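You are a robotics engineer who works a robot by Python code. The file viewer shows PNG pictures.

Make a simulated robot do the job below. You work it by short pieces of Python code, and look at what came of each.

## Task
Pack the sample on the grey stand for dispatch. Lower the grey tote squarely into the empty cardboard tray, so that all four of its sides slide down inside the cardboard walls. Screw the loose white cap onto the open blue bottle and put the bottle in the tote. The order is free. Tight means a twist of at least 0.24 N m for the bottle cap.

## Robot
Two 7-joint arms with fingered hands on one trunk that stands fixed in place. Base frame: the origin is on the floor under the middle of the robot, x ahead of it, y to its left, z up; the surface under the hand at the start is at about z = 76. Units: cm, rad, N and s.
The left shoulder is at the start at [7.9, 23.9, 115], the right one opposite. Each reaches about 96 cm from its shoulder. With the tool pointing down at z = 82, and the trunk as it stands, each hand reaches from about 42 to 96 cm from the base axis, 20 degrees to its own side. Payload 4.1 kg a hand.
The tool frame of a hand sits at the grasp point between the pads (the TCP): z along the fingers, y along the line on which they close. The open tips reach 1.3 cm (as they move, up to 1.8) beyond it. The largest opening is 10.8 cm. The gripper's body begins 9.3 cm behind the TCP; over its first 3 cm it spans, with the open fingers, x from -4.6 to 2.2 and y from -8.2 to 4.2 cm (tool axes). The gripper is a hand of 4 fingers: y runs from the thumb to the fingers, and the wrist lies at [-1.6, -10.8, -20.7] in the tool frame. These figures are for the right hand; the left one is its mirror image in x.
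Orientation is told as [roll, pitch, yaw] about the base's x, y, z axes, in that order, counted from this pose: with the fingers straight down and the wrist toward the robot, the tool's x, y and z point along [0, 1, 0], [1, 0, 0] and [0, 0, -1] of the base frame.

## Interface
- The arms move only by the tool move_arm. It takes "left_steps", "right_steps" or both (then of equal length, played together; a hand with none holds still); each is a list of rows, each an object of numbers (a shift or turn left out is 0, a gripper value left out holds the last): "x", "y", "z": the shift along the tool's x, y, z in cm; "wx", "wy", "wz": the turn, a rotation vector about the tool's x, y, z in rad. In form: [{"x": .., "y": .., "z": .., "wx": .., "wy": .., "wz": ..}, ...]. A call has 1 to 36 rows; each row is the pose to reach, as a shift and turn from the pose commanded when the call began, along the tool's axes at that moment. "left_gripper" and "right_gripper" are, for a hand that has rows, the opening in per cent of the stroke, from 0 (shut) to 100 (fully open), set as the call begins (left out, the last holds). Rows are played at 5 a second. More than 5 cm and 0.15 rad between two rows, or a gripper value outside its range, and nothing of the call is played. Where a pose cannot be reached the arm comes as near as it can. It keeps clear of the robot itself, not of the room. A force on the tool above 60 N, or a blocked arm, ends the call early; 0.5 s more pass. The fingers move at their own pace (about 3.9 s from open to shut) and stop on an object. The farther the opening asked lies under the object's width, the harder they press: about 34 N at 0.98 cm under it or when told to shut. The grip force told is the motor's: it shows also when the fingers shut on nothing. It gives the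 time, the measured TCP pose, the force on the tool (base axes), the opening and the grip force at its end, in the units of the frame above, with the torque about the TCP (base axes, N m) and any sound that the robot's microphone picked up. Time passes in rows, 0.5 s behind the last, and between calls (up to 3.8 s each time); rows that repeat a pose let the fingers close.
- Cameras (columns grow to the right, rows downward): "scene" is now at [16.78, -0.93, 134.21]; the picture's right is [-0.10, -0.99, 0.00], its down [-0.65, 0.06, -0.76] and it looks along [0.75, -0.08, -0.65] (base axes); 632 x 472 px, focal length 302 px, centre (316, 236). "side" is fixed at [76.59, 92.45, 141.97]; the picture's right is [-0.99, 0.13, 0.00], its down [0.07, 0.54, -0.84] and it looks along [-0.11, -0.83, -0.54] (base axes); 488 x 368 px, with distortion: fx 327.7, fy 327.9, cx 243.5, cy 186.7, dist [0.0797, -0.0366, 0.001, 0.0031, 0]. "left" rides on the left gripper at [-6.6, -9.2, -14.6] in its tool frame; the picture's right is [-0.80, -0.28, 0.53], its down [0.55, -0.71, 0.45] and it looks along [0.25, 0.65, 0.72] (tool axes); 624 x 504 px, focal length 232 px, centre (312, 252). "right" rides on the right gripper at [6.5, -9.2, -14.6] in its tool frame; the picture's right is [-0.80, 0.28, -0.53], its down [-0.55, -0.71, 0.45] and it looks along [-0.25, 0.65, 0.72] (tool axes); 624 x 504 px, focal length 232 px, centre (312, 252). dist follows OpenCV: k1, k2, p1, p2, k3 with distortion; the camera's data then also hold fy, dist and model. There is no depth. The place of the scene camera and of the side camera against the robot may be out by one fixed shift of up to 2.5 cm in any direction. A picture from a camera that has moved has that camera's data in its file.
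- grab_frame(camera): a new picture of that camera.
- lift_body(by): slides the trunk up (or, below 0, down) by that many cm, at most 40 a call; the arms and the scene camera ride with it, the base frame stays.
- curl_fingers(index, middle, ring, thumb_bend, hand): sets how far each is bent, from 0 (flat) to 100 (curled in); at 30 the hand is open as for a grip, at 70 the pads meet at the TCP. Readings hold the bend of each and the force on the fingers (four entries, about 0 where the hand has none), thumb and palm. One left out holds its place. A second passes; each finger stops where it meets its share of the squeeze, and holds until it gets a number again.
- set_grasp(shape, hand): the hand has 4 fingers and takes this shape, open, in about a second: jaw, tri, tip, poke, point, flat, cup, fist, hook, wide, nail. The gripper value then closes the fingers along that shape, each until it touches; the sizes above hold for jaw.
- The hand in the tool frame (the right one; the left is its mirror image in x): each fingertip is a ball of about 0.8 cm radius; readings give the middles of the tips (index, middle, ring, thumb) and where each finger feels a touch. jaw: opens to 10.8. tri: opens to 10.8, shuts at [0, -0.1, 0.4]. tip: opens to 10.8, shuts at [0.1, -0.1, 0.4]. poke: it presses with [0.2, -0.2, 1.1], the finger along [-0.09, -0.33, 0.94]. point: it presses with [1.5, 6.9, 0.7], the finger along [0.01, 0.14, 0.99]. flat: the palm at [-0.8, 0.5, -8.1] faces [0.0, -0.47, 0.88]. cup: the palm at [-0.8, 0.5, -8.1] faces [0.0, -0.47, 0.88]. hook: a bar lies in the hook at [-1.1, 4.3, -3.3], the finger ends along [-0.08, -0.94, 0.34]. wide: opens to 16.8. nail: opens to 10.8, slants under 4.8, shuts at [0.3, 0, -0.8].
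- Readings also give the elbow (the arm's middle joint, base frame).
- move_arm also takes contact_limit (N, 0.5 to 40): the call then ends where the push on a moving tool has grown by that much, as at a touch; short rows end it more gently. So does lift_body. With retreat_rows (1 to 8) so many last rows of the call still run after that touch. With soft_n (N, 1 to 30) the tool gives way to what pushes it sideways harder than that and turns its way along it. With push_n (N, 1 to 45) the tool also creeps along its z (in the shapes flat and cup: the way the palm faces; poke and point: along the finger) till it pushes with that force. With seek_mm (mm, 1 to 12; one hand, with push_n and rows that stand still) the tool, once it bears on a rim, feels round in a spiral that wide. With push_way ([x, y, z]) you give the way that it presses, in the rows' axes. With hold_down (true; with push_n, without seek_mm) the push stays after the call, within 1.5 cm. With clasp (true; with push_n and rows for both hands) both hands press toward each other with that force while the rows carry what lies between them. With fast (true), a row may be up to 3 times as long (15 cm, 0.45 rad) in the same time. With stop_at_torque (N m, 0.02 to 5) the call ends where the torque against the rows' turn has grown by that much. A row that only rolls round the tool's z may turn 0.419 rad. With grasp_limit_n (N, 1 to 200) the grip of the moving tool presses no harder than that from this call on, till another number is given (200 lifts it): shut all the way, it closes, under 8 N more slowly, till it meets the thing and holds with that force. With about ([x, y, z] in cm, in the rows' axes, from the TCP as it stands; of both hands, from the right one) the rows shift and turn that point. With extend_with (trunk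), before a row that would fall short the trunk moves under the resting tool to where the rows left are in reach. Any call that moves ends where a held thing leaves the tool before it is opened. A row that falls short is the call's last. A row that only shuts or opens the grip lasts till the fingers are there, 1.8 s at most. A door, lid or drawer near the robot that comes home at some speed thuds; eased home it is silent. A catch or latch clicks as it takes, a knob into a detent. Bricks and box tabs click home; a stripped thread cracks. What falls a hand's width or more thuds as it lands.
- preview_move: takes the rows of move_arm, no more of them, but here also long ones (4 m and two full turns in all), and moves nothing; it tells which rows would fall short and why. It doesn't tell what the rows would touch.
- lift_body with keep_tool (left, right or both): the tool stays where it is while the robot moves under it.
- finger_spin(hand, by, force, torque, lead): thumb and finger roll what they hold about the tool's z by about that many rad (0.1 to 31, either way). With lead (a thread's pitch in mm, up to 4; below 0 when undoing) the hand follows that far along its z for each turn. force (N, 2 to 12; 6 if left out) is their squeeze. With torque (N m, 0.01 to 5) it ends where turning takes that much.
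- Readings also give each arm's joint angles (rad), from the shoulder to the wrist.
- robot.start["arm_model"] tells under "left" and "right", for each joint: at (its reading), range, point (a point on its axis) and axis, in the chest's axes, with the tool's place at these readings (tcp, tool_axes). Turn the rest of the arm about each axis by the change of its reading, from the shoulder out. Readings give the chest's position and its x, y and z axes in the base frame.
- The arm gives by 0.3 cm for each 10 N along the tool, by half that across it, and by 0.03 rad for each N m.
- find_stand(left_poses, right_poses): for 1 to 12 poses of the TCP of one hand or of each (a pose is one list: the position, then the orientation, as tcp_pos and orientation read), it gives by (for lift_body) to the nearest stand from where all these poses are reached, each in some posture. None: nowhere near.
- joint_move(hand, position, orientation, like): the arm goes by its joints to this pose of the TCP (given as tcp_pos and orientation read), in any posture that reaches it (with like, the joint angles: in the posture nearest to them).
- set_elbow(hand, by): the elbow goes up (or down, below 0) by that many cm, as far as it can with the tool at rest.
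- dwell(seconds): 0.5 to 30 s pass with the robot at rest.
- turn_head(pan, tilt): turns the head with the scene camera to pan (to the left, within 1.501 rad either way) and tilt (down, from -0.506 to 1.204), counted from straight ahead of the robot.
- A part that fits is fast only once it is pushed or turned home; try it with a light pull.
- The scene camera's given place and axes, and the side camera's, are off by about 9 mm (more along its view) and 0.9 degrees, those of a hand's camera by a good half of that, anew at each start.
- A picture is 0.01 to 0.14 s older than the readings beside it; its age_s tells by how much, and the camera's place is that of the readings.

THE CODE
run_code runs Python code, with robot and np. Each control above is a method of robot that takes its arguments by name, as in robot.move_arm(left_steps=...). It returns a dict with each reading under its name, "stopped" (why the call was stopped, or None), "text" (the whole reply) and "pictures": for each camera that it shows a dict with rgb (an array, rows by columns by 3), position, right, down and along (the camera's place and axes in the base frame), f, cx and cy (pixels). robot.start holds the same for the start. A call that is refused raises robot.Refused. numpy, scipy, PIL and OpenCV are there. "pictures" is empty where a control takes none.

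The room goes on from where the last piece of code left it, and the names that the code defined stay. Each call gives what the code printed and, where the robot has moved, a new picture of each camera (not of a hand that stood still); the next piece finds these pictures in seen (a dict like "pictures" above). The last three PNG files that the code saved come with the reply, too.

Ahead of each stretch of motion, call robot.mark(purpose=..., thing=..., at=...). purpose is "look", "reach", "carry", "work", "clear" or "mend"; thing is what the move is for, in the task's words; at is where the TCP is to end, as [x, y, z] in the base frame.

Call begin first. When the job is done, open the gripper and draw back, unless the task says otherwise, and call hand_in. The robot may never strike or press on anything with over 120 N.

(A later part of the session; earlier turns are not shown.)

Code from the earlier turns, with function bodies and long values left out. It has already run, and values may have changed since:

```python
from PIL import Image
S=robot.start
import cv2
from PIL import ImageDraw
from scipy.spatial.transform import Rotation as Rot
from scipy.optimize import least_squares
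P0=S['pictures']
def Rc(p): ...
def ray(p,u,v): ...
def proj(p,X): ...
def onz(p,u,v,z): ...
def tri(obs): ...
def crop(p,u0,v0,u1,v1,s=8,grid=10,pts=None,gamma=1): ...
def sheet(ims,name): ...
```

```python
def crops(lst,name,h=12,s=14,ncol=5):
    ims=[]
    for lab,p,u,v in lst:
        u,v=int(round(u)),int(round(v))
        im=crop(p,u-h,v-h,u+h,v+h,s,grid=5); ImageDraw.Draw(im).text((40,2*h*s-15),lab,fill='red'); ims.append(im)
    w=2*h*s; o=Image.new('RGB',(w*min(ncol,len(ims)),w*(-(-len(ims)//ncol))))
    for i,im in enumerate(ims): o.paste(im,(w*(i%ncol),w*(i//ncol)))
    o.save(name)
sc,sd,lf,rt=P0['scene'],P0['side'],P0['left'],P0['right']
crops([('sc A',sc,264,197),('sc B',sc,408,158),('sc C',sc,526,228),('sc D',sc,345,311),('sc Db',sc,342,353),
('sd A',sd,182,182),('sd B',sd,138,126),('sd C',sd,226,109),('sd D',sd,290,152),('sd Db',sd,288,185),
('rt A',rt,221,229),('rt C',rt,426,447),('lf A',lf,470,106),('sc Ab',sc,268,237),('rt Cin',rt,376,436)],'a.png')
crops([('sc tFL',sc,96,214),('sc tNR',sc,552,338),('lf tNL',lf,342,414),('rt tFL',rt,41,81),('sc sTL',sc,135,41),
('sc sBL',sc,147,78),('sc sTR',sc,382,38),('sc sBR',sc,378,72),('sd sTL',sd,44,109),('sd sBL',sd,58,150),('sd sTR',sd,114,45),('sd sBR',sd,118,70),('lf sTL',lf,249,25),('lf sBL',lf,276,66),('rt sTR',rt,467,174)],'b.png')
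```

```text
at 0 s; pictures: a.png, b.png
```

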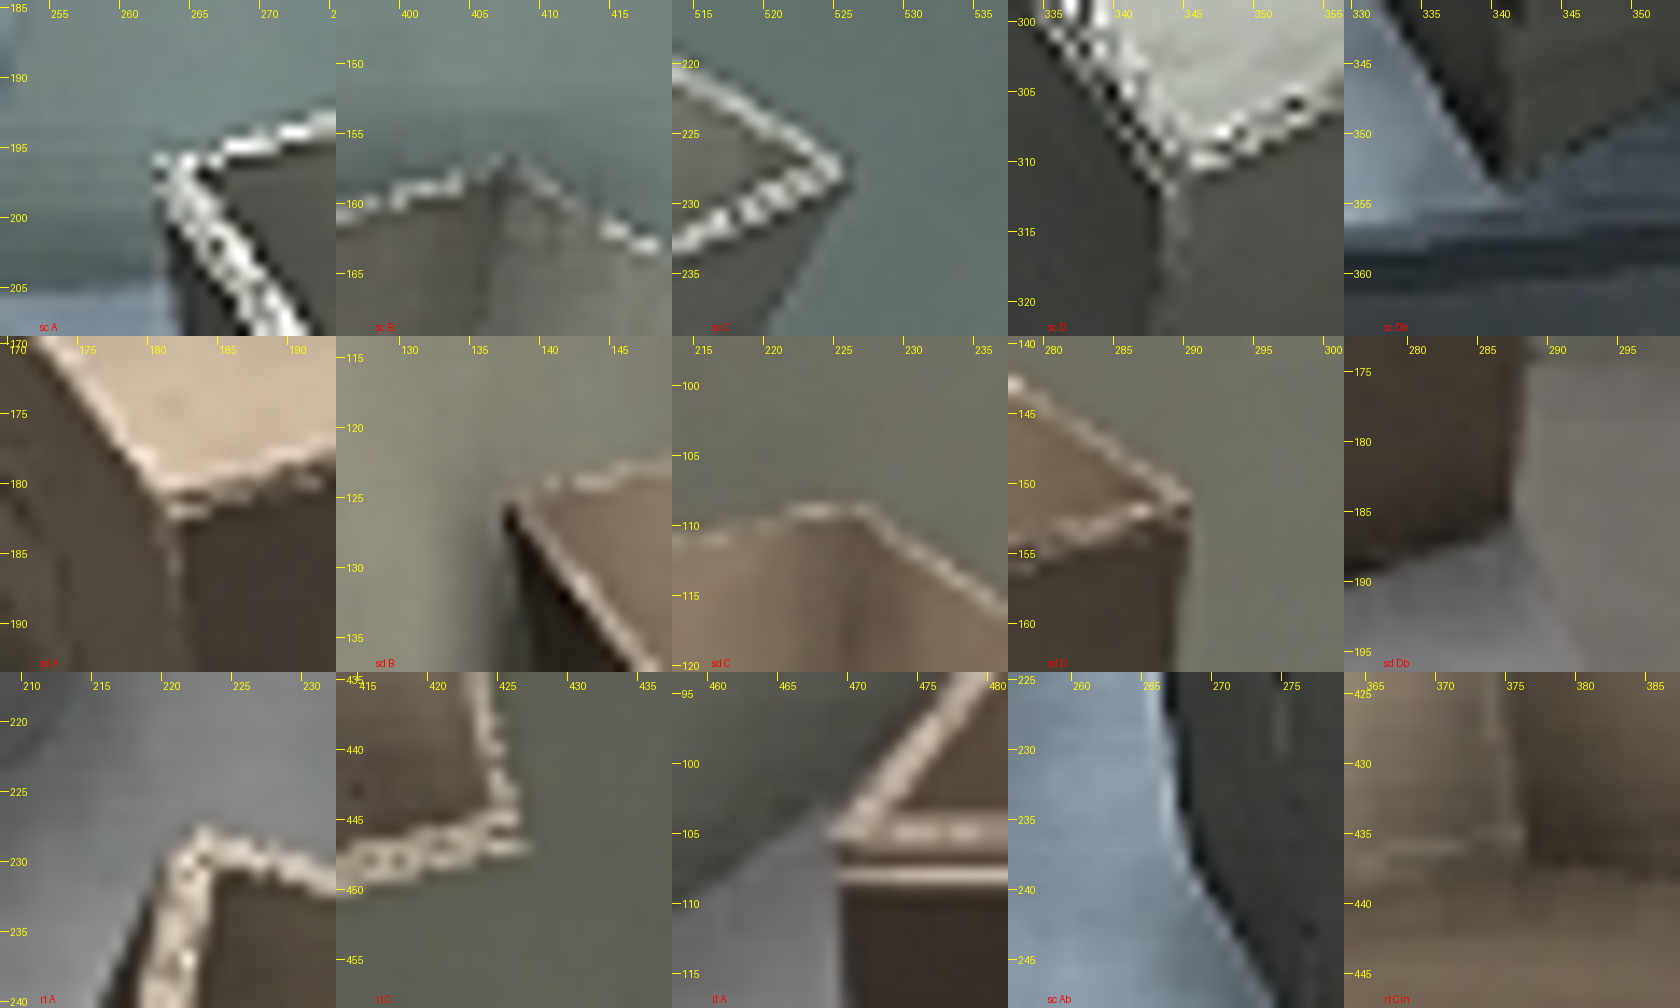

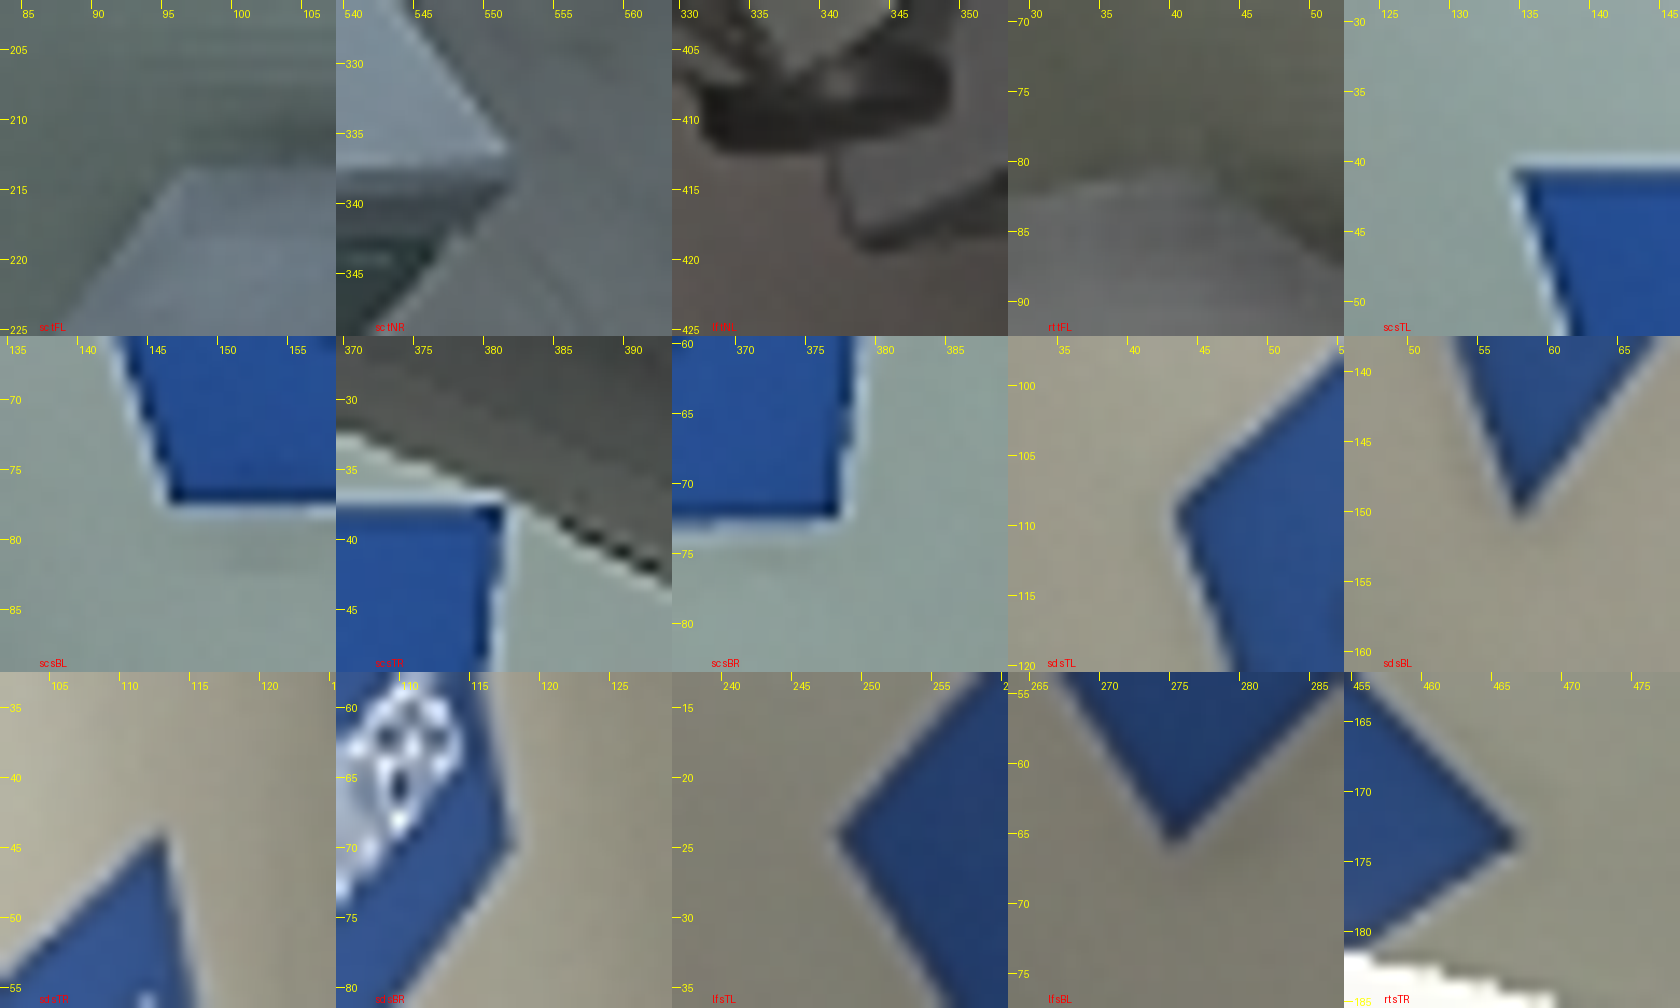

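```python
R0=np.array([[0,1,0],[1,0,0],[0,0,-1.]]).T
def Rtool(o): return Rot.from_euler('xyz',o).as_matrix()@R0
def ori(R): return Rot.from_matrix(R@R0.T).as_euler('xyz')
def tips(r,h): return np.array(r[h+'_tcp_pos'])+np.array(r[h+'_fingertips'])@Rtool(r[h+'_orientation']).T
def fixc(p):
    p=dict(p)
    if 'dist' not in p: p['cx']-=.5;p['cy']-=.5
    return p
sc,sd,lf,rt=[fixc(P0[k]) for k in('scene','side','left','right')]
TL,TR=tips(S,'left'),tips(S,'right')
ims=[]
for p,T,box in[(sc,TR,(295,85,345,140)),(sd,TR,(210,45,275,90)),(sd,TL,(310,140,405,185))]:
    q=proj(p,T);print(q);ims.append(crop(p,*box,9,pts=q))
sheet(ims,'a.png')
ims=[]
for p,T,box in[(lf,TL,(255,220,320,275)),(lf,TL,(315,370,365,420)),(rt,TR,(315,215,380,275)),(rt,TR,(280,360,325,410))]:
    q=proj(p,T);print(q);ims.append(crop(p,*box,8,pts=q,gamma=.7))
sheet(ims,'b.png')
crops([('sc FL',sc,158,186),('sc FR',sc,248,186),('sc NR',sc,218,280),('sc NL',sc,86,279),('sc inFL',sc,171,215),
('sd FL',sd,112,275),('sd FR',sd,141,203),('sd NR',sd,270,202),('sd NL',sd,281,274),('sd inFR',sd,147,232),
('lf FL',lf,330,181),('lf FR',lf,420,119),('lf NR',lf,534,213),('lf NL',lf,375,289),('lf inFR',lf,424,154),
('rt FL',rt,122,112),('rt FR',rt,225,194),('rt NR',rt,56,320),('rt inFL',rt,127,153),('lf inFL',lf,347,203)],'c.png',s=13)
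```

```text
[[302.657  92.214]
 [314.28   91.69 ]
 [324.292  88.303]
 [320.513 115.037]]
[[214.852  69.917]
 [214.174  68.159]
 [213.421  65.019]
 [256.541  65.893]]
[[316.966 158.372]
 [320.118 163.732]
 [324.06  166.362]
 [390.095 156.89 ]]
[[305.719 240.123]
 [289.675 250.689]
 [272.61  258.495]
 [334.689 388.175]]
[[305.719 240.123]
 [289.675 250.689]
 [272.61  258.495]
 [334.689 388.175]]
[[321.464 239.956]
 [337.799 250.924]
 [354.445 257.807]
 [295.083 385.155]]
[[321.464 239.956]
 [337.799 250.924]
 [354.445 257.807]
 [295.083 385.155]]
at 0 s; pictures: a.png, b.png, c.png
```

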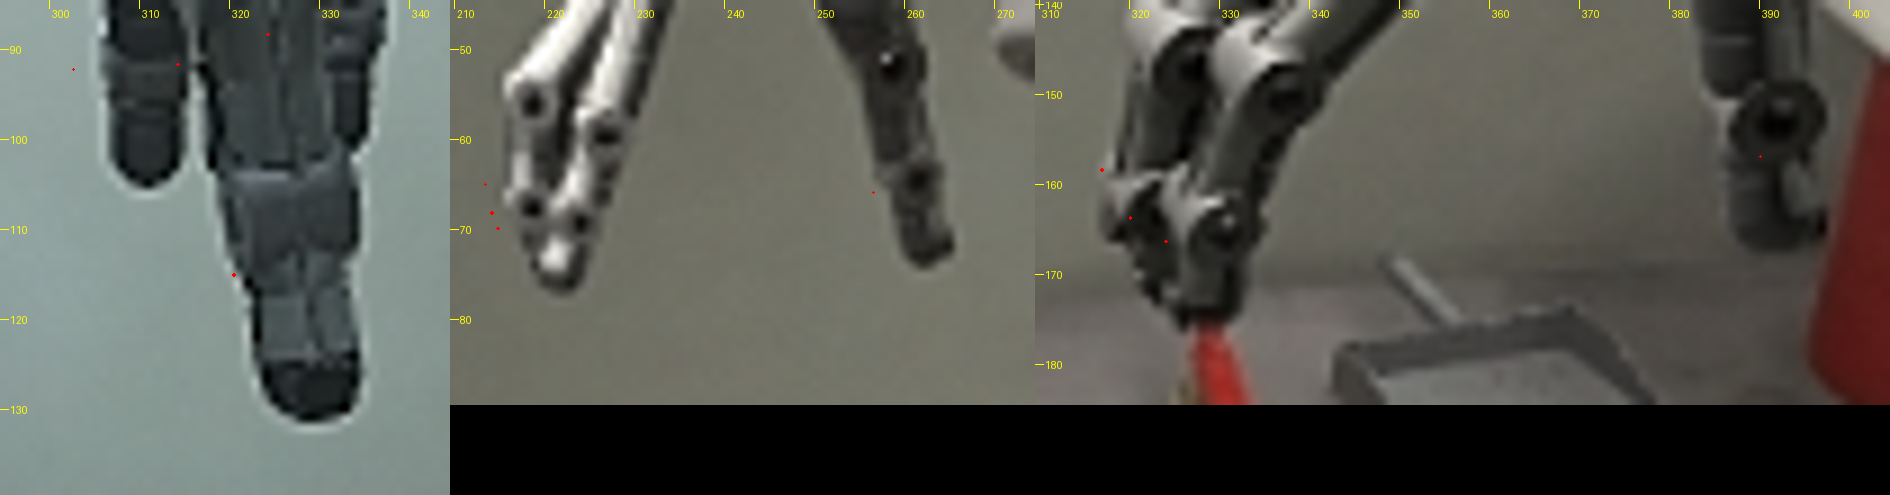

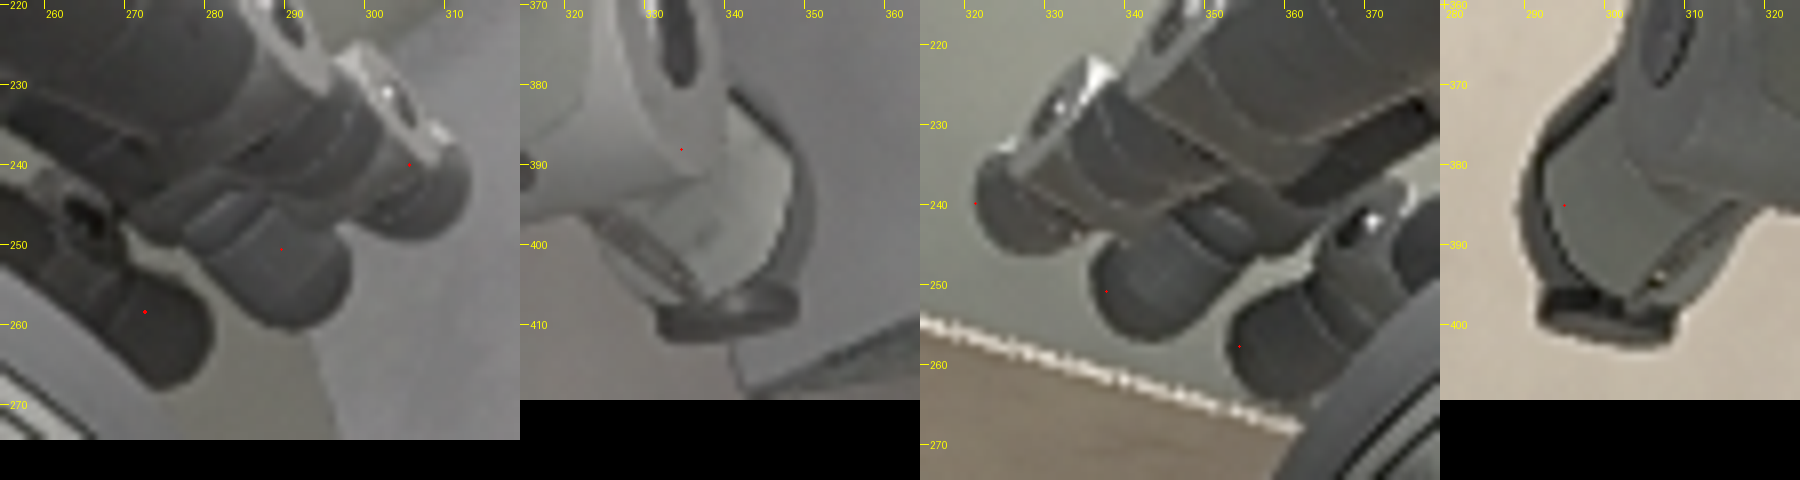

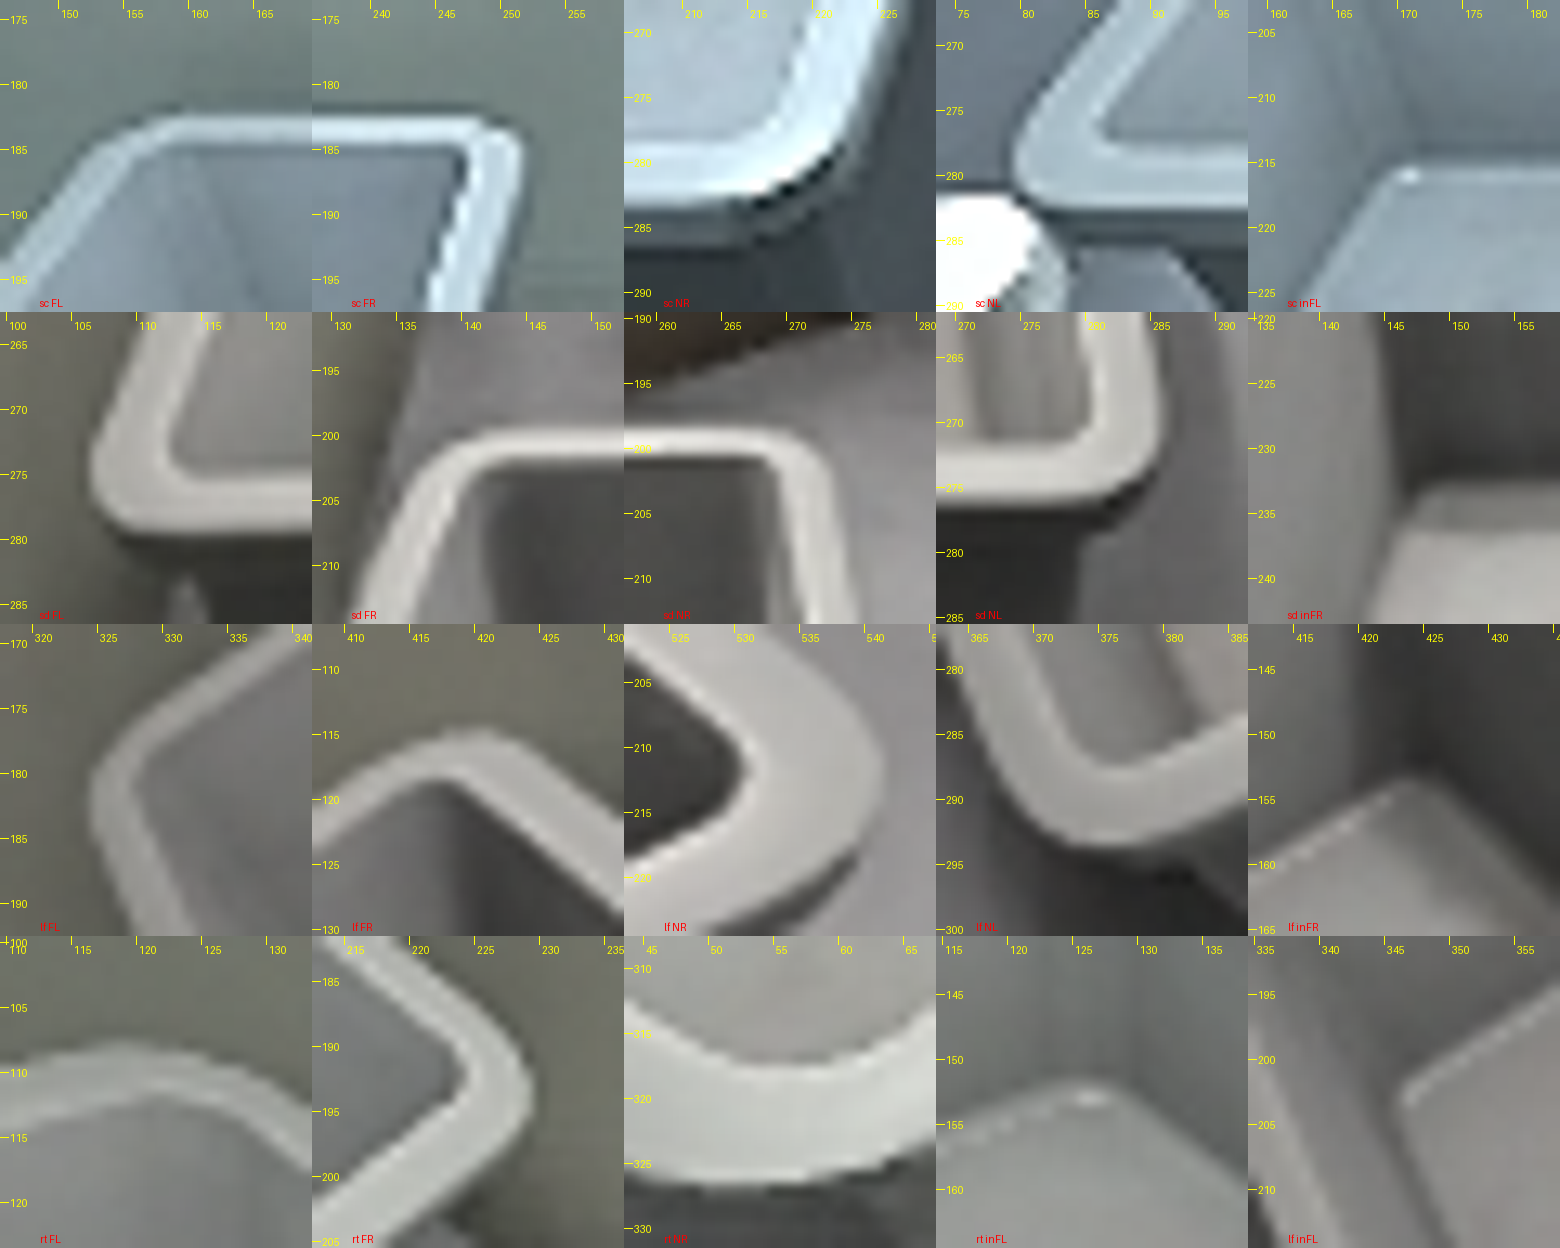

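```python
def corr(p,c):
    q=dict(p); R=Rc(p); 
    U,_,Vt=np.linalg.svd(R); R=U@Vt
    q['position']=np.array(p['position'])+R.T@c[:3]
    R2=Rot.from_rotvec(c[3:]).as_matrix()@R
    q['right'],q['down'],q['along']=R2; return q
CN=['scene','side','left','right']
V={'sc':('scene',sc),'sd':('side',sd),'lf':('left',lf),'rt':('right',rt)}
OBS={
'A':{'sc':(262.3,196),'sd':(181.6,182.6),'rt':(221,227.6),'lf':(468,106)},
'B':{'sc':(407.6,156.6),'sd':(137.4,125)},
'C':{'sc':(526,227.8),'sd':(226,108.2),'rt':(427,447.3)},
'D':{'sc':(343.8,312.4),'sd':(290.5,151.8)},
'Db':{'sc':(341.3,354.4),'sd':(287.2,186.3)},
'tFL':{'sc':(96.3,213.5),'rt':(41.5,80.3)},
'tNR':{'sc':(551.8,337)},
'sTL':{'sc':(134.5,40.6),'sd':(43.2,108.7),'lf':(248,24)},
'sBL':{'sc':(146.8,77.6),'sd':(58,150.8),'lf':(275.2,66.2)},
'sTR':{'sc':(381.6,37.6),'sd':(113.2,43.5),'rt':(467.2,173.5)},
'sBR':{'sc':(377.4,72.5),'sd':(118.2,70.1)},
'cap':{'sc':(72.4,287.4),'lf':(338.8,301.5),'sd':(256.2,350.7)},
'ring':{'sc':(165.5,313.3),'lf':(536.7,278.8),'sd':(305.4,210.3)},
'FL':{'sc':(157,184.2),'sd':(111,276.3),'lf':(326.5,180),'rt':(121.5,109.5)},
'FR':{'sc':(249,184.4),'sd':(140,201.5),'lf':(419.5,116.7),'rt':(227,193)},
'NR':{'sc':(218.5,279.4),'sd':(270.3,200.4),'lf':(536,212),'rt':(54.5,322)},
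'NL':{'sc':(83.7,279),'sd':(281.9,273),'lf':(374.5,290.3)},
'inFL':{'sc':(171,216),'rt':(126.3,153),'lf':(346.8,202.7)},
}
KNOWN=[('sc',TR[0],(311,101)),('sc',TR[3],(329,125.5)),('sd',TR[0],(221.7,74)),('sd',TR[3],(262,71)),('sd',TL[3],(391,163)),('sd',TL[2],(328.5,171.5)),
('lf',TL[0],(305.8,242)),('lf',TL[1],(290.8,253.2)),('lf',TL[2],(274,260.8)),('rt',TR[0],(328.6,239)),('rt',TR[1],(343.3,249.7)),('rt',TR[2],(360,257.3)),('lf',TL[3],(338,394)),('rt',TR[3],(302,385))]
def BA(extra=None):
    names=list(OBS); X0=[]
    for n in names:
        o=[(V[k][1],*uv) for k,uv in OBS[n].items()]
        X0.append(tri(o)[0] if len(o)>1 else onz(*o[0],76))
    def res(x):
        C={n:x[6*i:6*i+6] for i,n in enumerate(CN)}; X=dict(zip(names,x[24:].reshape(-1,3)))
        cam={k:corr(p,C[n]) for k,(n,p) in V.items()}; r=[]
        for n in names:
            for k,uv in OBS[n].items(): r+=list((proj(cam[k],X[n])[0]-uv)/.5)
        for k,Y,uv in KNOWN: r+=list((proj(cam[k],Y)[0]-uv)/1.0)
        for n in CN:
            st,sr=(1.4,.012) if n in('scene','side') else (.35,.007)
            r+=list(C[n][:3]/st)+list(C[n][3:]/sr)
        for q in(['A','B','C','D'],['FL','FR','NR','NL']):
            a,b,c,d=[X[k] for k in q]
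            r+=list((a+c-b-d)/.1)+[(a[2]-b[2])/.05,(a[2]-d[2])/.05,(np.linalg.norm(a-c)-np.linalg.norm(b-d))/.1]
        r+=list((X['D']-X['Db'])[:2]/.1)+[(X['Db'][2]-X['tFL'][2])/.1,(X['Db'][2]-X['tNR'][2])/.1,(X['Db'][2]-76)/.7]
        r+=list((X['sTL']-X['sBL'])[:2]/.1)+list((X['sTR']-X['sBR'])[:2]/.1)+[(X['sTL'][2]-X['sTR'][2])/.1,(X['sBL'][2]-X['sBR'][2])/.1]
        if extra: r+=extra(X)
        return np.array(r)
    s=least_squares(res,np.r_[np.zeros(24),np.ravel(X0)],loss='soft_l1')
    sig=np.sqrt(np.diag(np.linalg.inv(s.jac.T@s.jac)))[24:].reshape(-1,3)
    C={n:s.x[6*i:6*i+6] for i,n in enumerate(CN)}; X=dict(zip(names,s.x[24:].reshape(-1,3)))
    print('rms',np.sqrt(np.mean(s.fun**2)),'max',np.abs(s.fun).max())
    for n in CN: print(n,C[n])
    for n,g in zip(names,sig): print(n,X[n].round(2),g.round(2))
    return C,X
CC,X=BA()
def cam(name,p): return corr(fixc(p),CC[name])
for a,b in['AB','BC','CD','DA',('FL','FR'),('NR','FR')]:
    d=X[b]-X[a];print(a,b,np.linalg.norm(d),np.degrees(np.arctan2(d[1],d[0])))
```

```text
rms 0.7037483836294894 max 2.7775380710868376
scene [-1.099 -1.065 -1.244  0.001  0.004  0.003]
side [-1.29  -0.907 -2.625  0.004  0.001  0.01 ]
left [ 0.069 -0.194  0.298  0.001  0.01  -0.01 ]
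right [-0.35   0.323  0.315 -0.008  0.008  0.002]
A [85.75  7.77 90.81] [0.22 0.12 0.18]
B [104.96 -38.7   90.83] [0.31 0.33 0.18]
C [ 66.7  -54.53  90.87] [0.26 0.34 0.2 ]
D [47.48 -8.04 90.81] [0.15 0.19 0.18]
Db [47.48 -8.2  75.83] [0.16 0.2  0.28]
tFL [103.84  64.57  75.8 ] [0.45 0.42 0.29]
tNR [ 47.09 -54.88  75.83] [0.3  0.4  0.29]
sTL [104.82  34.9  123.88] [0.27 0.14 0.12]
sBL [104.8   34.9  115.92] [0.27 0.14 0.13]
sTR [104.79 -24.96 123.88] [0.3  0.22 0.13]
sBR [104.8  -24.97 115.92] [0.3  0.23 0.14]
cap [69.92 54.99 77.57] [0.19 0.17 0.21]
ring [51.29 24.1  89.26] [0.11 0.12 0.17]
FL [100.04  40.43  87.84] [0.26 0.16 0.16]
FR [97.29 12.56 87.85] [0.26 0.14 0.16]
NR [59.87 16.39 87.89] [0.12 0.12 0.16]
NL [62.62 44.15 87.84] [0.14 0.14 0.16]
inFL [99.4  39.52 76.23] [0.43 0.23 0.37]
A B 50.28170656097561 -67.54964031017525
B C 41.40309264772878 -157.5244830066146
C D 50.30597355193946 112.45837173445015
D A 41.41010362963693 22.441979850226595
FL FR 28.00343288711143 -95.65242131462574
NR FR 37.61416495992541 -5.834739098888469
at 0 s; pictures: none, as the robot has not moved
```

```python
C0={n:cam(n,P0[n]) for n in CN}
ZT=75.82
tc=(X['FL']+X['FR']+X['NR']+X['NL'])/4; ta=np.radians(-5.75)
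yc=(X['A']+X['B']+X['C']+X['D'])/4; ya=np.radians(-67.55)
print(tc,yc)
def Rz(a): return Rot.from_euler('z',a).as_matrix()
def rect(p,c,a,z,hu,hv,s=20,grid=5):
    us=np.arange(-hu,hu,1/s);vs=np.arange(hv,-hv,-1/s);U,W=np.meshgrid(us,vs)
    Pn=np.c_[U.ravel(),W.ravel(),0*U.ravel()]@Rz(a).T+[c[0],c[1],z]
    q=proj(p,Pn).astype(np.float32)
    im=Image.fromarray(cv2.remap(p['rgb'],q[:,0].reshape(U.shape),q[:,1].reshape(U.shape),cv2.INTER_CUBIC))
    d=ImageDraw.Draw(im)
    for u in np.arange(-(hu//grid)*grid,hu,grid):
        for v in np.arange(-(hv//grid)*grid,hv,grid):
            x,y=(u+hu)*s,(hv-v)*s; d.line([x-4,y,x+4,y],fill='red');d.line([x,y-4,x,y+4],fill='red')
    return im
sheet([rect(C0[n],tc,ta,87.85,22,17) for n in('scene','left')],'a.png')
sheet([rect(C0[n],yc,ya,90.83,27,23,16) for n in('scene','right')],'b.png')
sheet([rect(C0[n],tc,ta,76.1,22,17) for n in('right','left')],'c.png')
AM=S['arm_model']; CH0=np.array(S['chest position']); CA0=np.array(S['chest axes']).T
def fk(h,q,dz=0):
    m=AM[h]; R=np.eye(3);t=np.zeros(3);pts=[];ax=[]
    for i in range(7):
        p=np.array(m['point'][i]);a=np.array(m['axis'][i]);a=a/np.linalg.norm(a)
        pts.append(R@p+t);ax.append(R@a)
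        Ri=Rot.from_rotvec(a*(q[i]-m['at'][i])).as_matrix()
        t=t+R@(p-Ri@p);R=R@Ri
    o=CH0+[0,0,dz]
    return CA0@(R@np.array(m['tcp'])+t)+o, CA0@R@np.array(m['tool_axes']).T, np.array(pts)@CA0.T+o, np.array(ax)@CA0.T
def ik(h,p,R,q0,dz=0,it=60,mid=0.02):
    q=np.array(q0,float);rg=np.array(AM[h]['range'])
    for k in range(it):
        t,Rt,pts,ax=fk(h,q,dz)
        e=np.r_[p-t,30*Rot.from_matrix(R@Rt.T).as_rotvec()]
        if np.linalg.norm(e)<.02:break
        J=np.r_[np.cross(ax,t-pts).T,30*ax.T]
        w=np.ones(7)
        for _ in range(2):
            Jw=J*w; dq=w*(Jw.T@np.linalg.solve(Jw@Jw.T+4*np.eye(6),e))
            bad=((q+dq<rg[:,0]+.03)&(dq<0))|((q+dq>rg[:,1]-.03)&(dq>0)); w[bad]=.1
        dq*=min(1,.3/np.abs(dq).max()); q=np.clip(q+dq,rg[:,0]+.03,rg[:,1]-.03)
    return q,np.linalg.norm(e)
for h in('left','right'): print(fk(h,S[h+'_joint angles'])[0],S[h+'_tcp_pos'])
```

```text
[79.953 28.381 87.854] [ 76.222 -23.373  90.829]
[ 50.488  44.203 115.826] [50.85, 44.43, 115.34]
[ 65.128  -5.37  119.912] [65.62, -5.23, 119.53]
at 0 s; pictures: a.png, b.png, c.png
```

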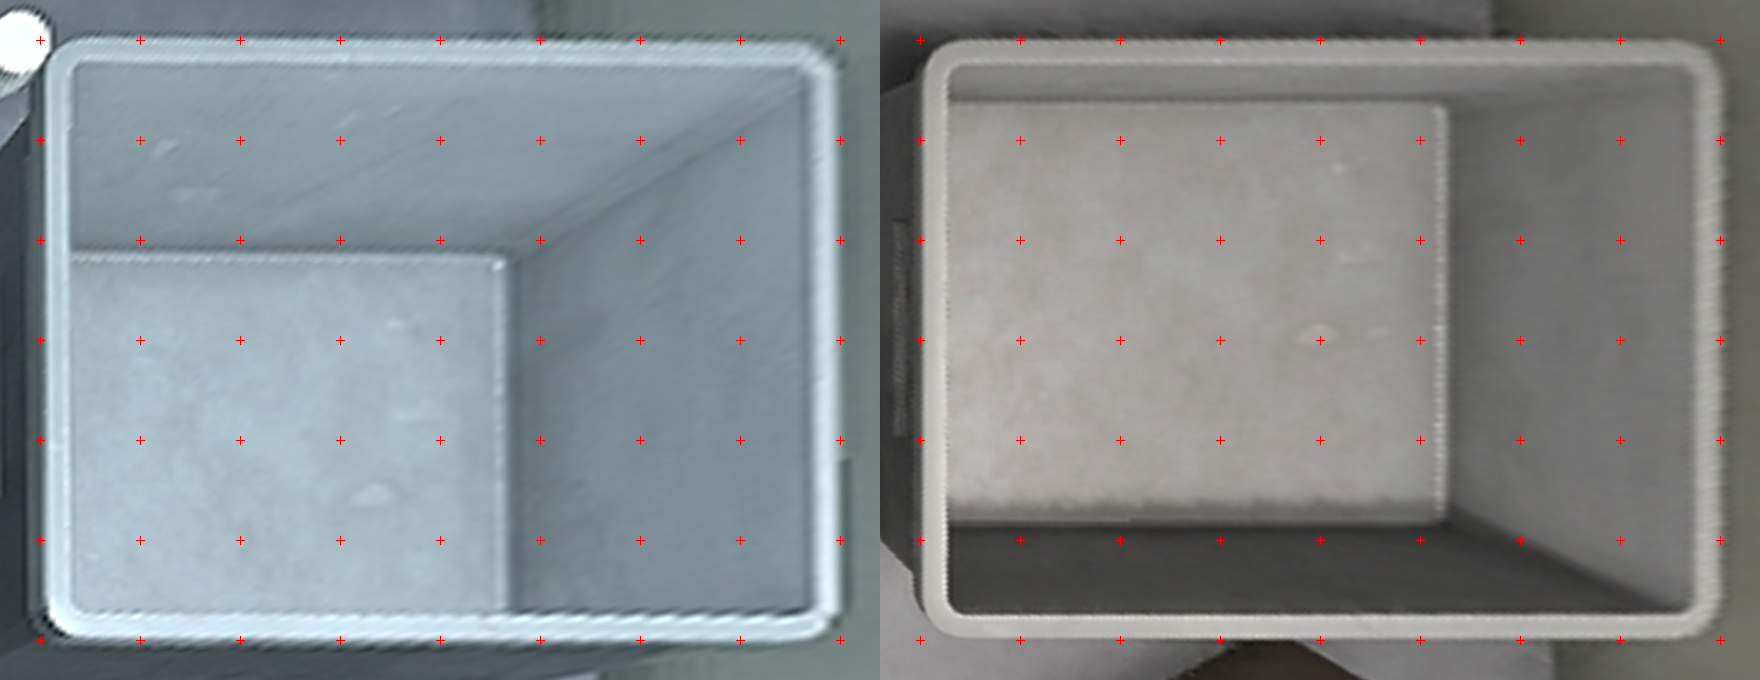

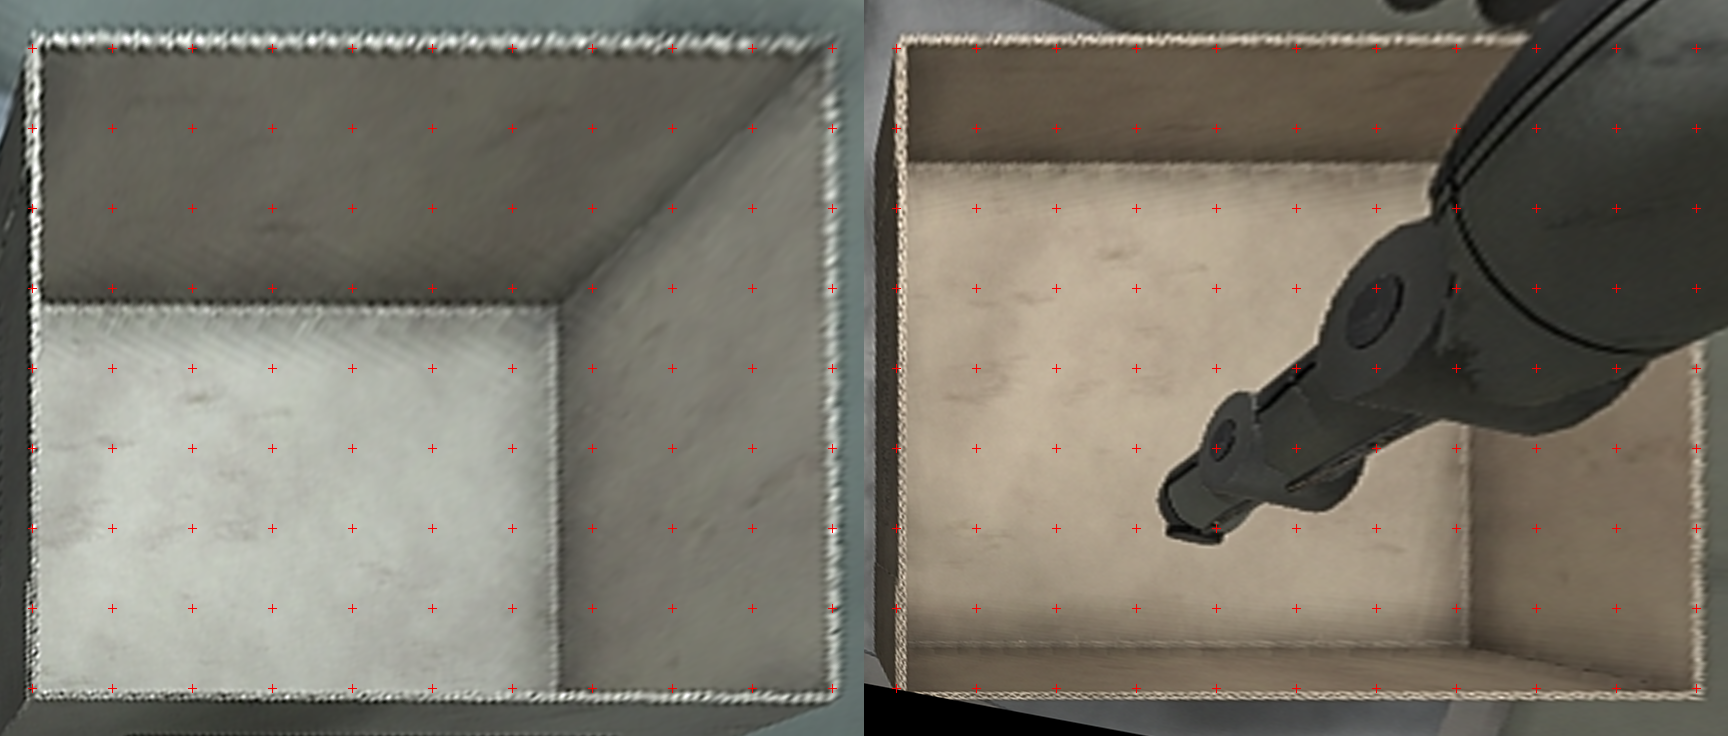

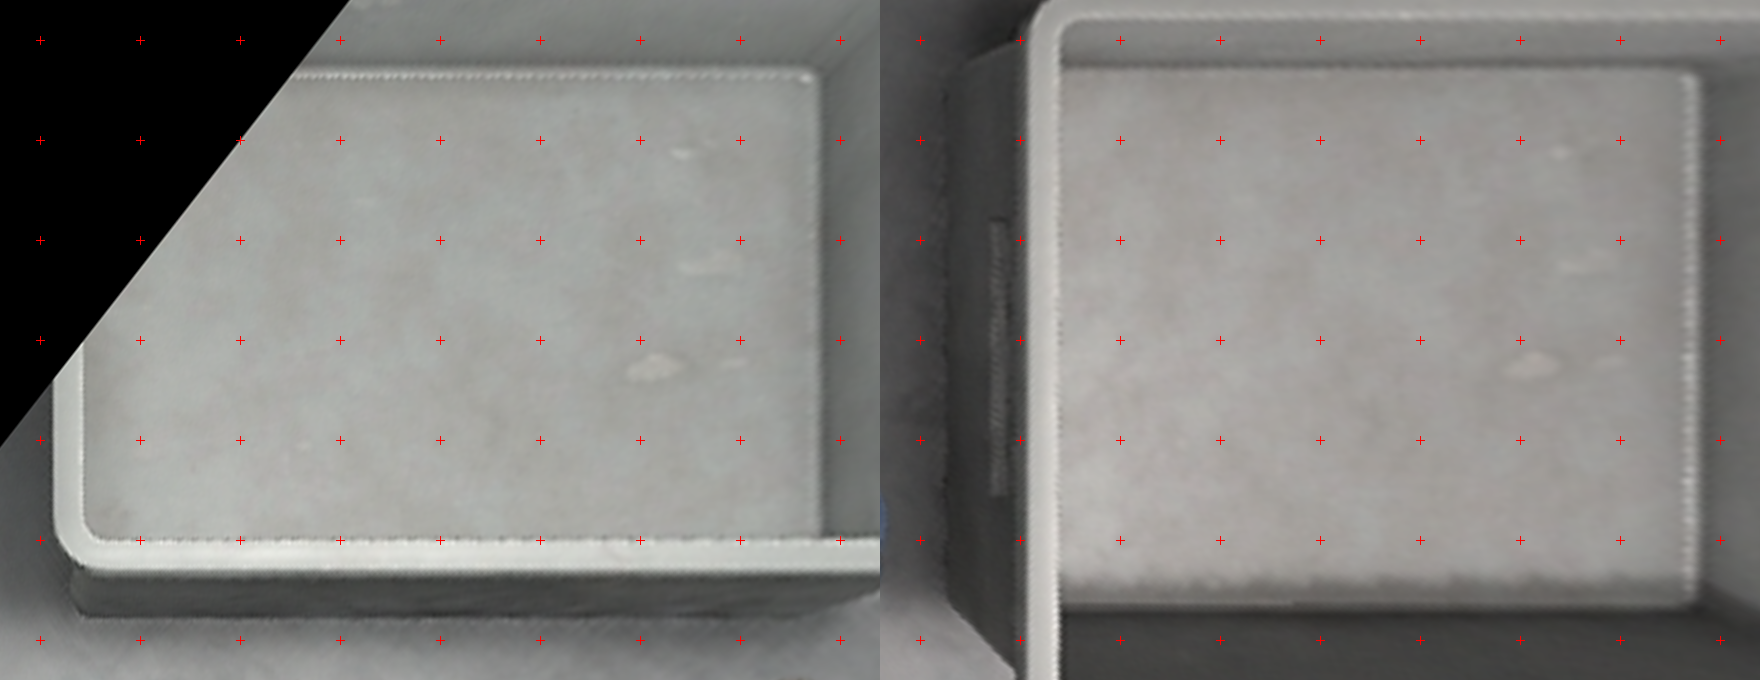

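```python
def Ry(a): return Rot.from_euler('y',a).as_matrix()
def Rx(a): return Rot.from_euler('x',a).as_matrix()
def grip(h,c,ang,a,lean,z,tilt=0):
    s=1 if h=='left' else -1
    p=np.array([c[0],c[1],z])+Rz(ang)@[-s*a,s*13.9,0]
    R=Rz(ang)@Ry(-lean)@Rx(tilt)@Rz(np.pi/2)@R0
    return p,R
def wdist(h,p,R,dz):
    w=p+R@np.array([1.6 if h=='left' else -1.6,-11,-20.7]); sh=np.array([7.9,23.9 if h=='left' else -23.7,115+dz]); return np.linalg.norm(w-sh)
import time;t0=time.time()
for dz in(0,-8):
  for lean in(0,10,20):
    for a in(0,4,7,10):
        out=[]
        for h in('left','right'):
            q=S[h+'_joint angles']
            for c,ang,z in[(tc,ta,103),(tc,ta,85),(yc,ya,103),(yc,ya,85)]:
                p,R=grip(h,c,ang,a,np.radians(lean),z); q,e=ik(h,p,R,q,dz)
                out.append(f"{e:4.1f}/{wdist(h,p,R,dz):3.0f}/{q[3]:.1f}")
        print(dz,lean,a,' '.join(out))
print(time.time()-t0)
```

```text
0 0 0  0.0/ 72/0.9  0.0/ 72/0.8  7.6/ 84/0.4  8.2/ 84/0.1  2.2/ 77/0.2  2.9/ 77/0.5  0.0/ 48/2.0  0.0/ 48/2.0
0 0 4  0.0/ 68/1.2  0.0/ 68/1.1  5.1/ 81/0.1  5.7/ 81/0.1  4.8/ 80/0.1  5.4/ 80/0.1  0.0/ 50/1.6  0.0/ 50/1.6
0 0 7  0.0/ 65/1.4  0.0/ 65/1.3  3.5/ 78/0.4  4.2/ 78/0.4  6.9/ 83/0.1  7.5/ 83/0.1  0.0/ 52/1.5  0.0/ 52/1.5
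0 0 10  0.0/ 62/1.5  0.0/ 62/1.5  1.3/ 76/0.3  2.1/ 76/0.6  9.1/ 86/0.1  9.7/ 86/0.4  0.0/ 54/1.9  0.0/ 54/1.8
0 10 0  0.0/ 68/1.2  0.0/ 68/1.1  5.4/ 81/0.1  6.3/ 81/0.1  0.0/ 73/0.7  0.0/ 74/0.5  0.0/ 46/2.1  0.0/ 46/2.0
0 10 4  0.0/ 64/1.4  0.0/ 65/1.3  2.9/ 78/0.1  3.8/ 78/0.1  2.6/ 77/0.3  3.1/ 77/0.1  0.0/ 48/1.7  0.0/ 48/1.7
0 10 7  0.0/ 61/1.5  0.0/ 62/1.5  0.8/ 75/0.4  1.9/ 76/0.5  4.9/ 80/0.4  5.5/ 80/0.4  0.0/ 50/2.0  0.0/ 50/1.9
0 10 10  0.0/ 59/1.7  0.0/ 59/1.6  0.0/ 73/0.7  0.0/ 73/0.5  7.1/ 82/0.4  7.3/ 82/0.1  0.0/ 52/1.6  0.0/ 52/1.6
0 20 0  0.0/ 65/1.3  0.0/ 65/1.2  3.4/ 78/0.1  4.6/ 79/0.1  0.0/ 70/1.0  0.0/ 71/1.0  0.0/ 44/2.2  0.0/ 45/2.1
0 20 4  0.0/ 61/1.5  0.0/ 61/1.5  0.4/ 75/0.4  1.7/ 75/0.5  0.0/ 74/0.6  0.2/ 74/0.4  0.0/ 46/1.8  0.0/ 46/1.8
0 20 7  0.0/ 58/1.7  0.0/ 59/1.6  0.0/ 73/0.7  0.0/ 73/0.5  2.1/ 76/0.2  3.1/ 77/0.3  0.0/ 48/1.7  0.0/ 48/1.7
0 20 10  0.0/ 55/1.8  0.0/ 56/1.7  0.0/ 71/1.0  0.0/ 71/0.8  4.5/ 79/0.4  5.4/ 79/0.4  0.0/ 49/1.7  0.0/ 50/1.7
-8 0 0  0.0/ 73/0.8  0.0/ 71/0.9  8.3/ 85/0.1  7.6/ 83/0.1  3.2/ 78/0.4  2.1/ 76/0.2  0.0/ 50/1.6  0.0/ 47/1.7
-8 0 4  0.0/ 69/1.1  0.0/ 67/1.2  6.3/ 82/0.4  5.5/ 80/0.4  5.6/ 81/0.1  5.1/ 80/0.4  0.0/ 52/1.9  0.0/ 50/2.0
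-8 0 7  0.0/ 66/1.3  0.0/ 64/1.4  4.0/ 80/0.1  3.2/ 78/0.1  8.2/ 84/0.4  6.7/ 82/0.4  0.0/ 54/1.9  0.0/ 52/1.9
-8 0 10  0.0/ 64/1.5  0.0/ 61/1.6  2.3/ 77/0.2  1.1/ 75/0.4 10.3/ 87/0.4  9.5/ 85/0.4  0.0/ 56/1.8  0.0/ 54/1.8
-8 10 0  0.0/ 70/1.1  0.0/ 68/1.2  6.0/ 82/0.4  5.5/ 81/0.1  0.2/ 75/0.4  0.2/ 73/0.1  0.0/ 48/1.7  0.0/ 45/1.8
-8 10 4  0.0/ 66/1.3  0.0/ 64/1.4  3.7/ 79/0.1  3.0/ 77/0.1  3.5/ 78/0.4  2.5/ 77/0.5  0.0/ 50/2.0  0.0/ 47/2.0
-8 10 7  0.0/ 63/1.5  0.0/ 61/1.6  2.0/ 77/0.2  0.7/ 75/0.4  5.6/ 81/0.4  4.5/ 79/0.1  0.0/ 52/1.6  0.0/ 49/1.6
-8 10 10  0.0/ 60/1.6  0.0/ 58/1.7  0.0/ 74/0.5  0.0/ 73/0.7  7.8/ 84/0.4  7.0/ 82/0.4  0.0/ 54/1.9  0.0/ 51/1.9
-8 20 0  0.0/ 66/1.3  0.0/ 64/1.3  4.3/ 79/0.4  3.8/ 78/0.4  0.0/ 72/0.9  0.0/ 70/1.0  0.0/ 46/2.2  0.0/ 43/2.2
-8 20 4  0.0/ 62/1.5  0.0/ 61/1.5  1.4/ 76/0.3  0.5/ 75/0.4  0.4/ 75/0.4  0.0/ 73/0.1  0.0/ 48/1.7  0.0/ 45/1.8
-8 20 7  0.0/ 59/1.6  0.0/ 58/1.7  0.0/ 74/0.6  0.0/ 72/0.7  2.9/ 78/0.1  2.2/ 76/0.5  0.0/ 50/2.0  0.0/ 47/2.0
-8 20 10  0.0/ 57/1.8  0.0/ 55/1.8  0.0/ 72/0.9  0.0/ 70/1.0  4.9/ 80/0.1  4.6/ 79/0.4  0.0/ 51/1.7  0.0/ 49/1.8
1.3140721321105957
at 0 s; pictures: none, as the robot has not moved
```

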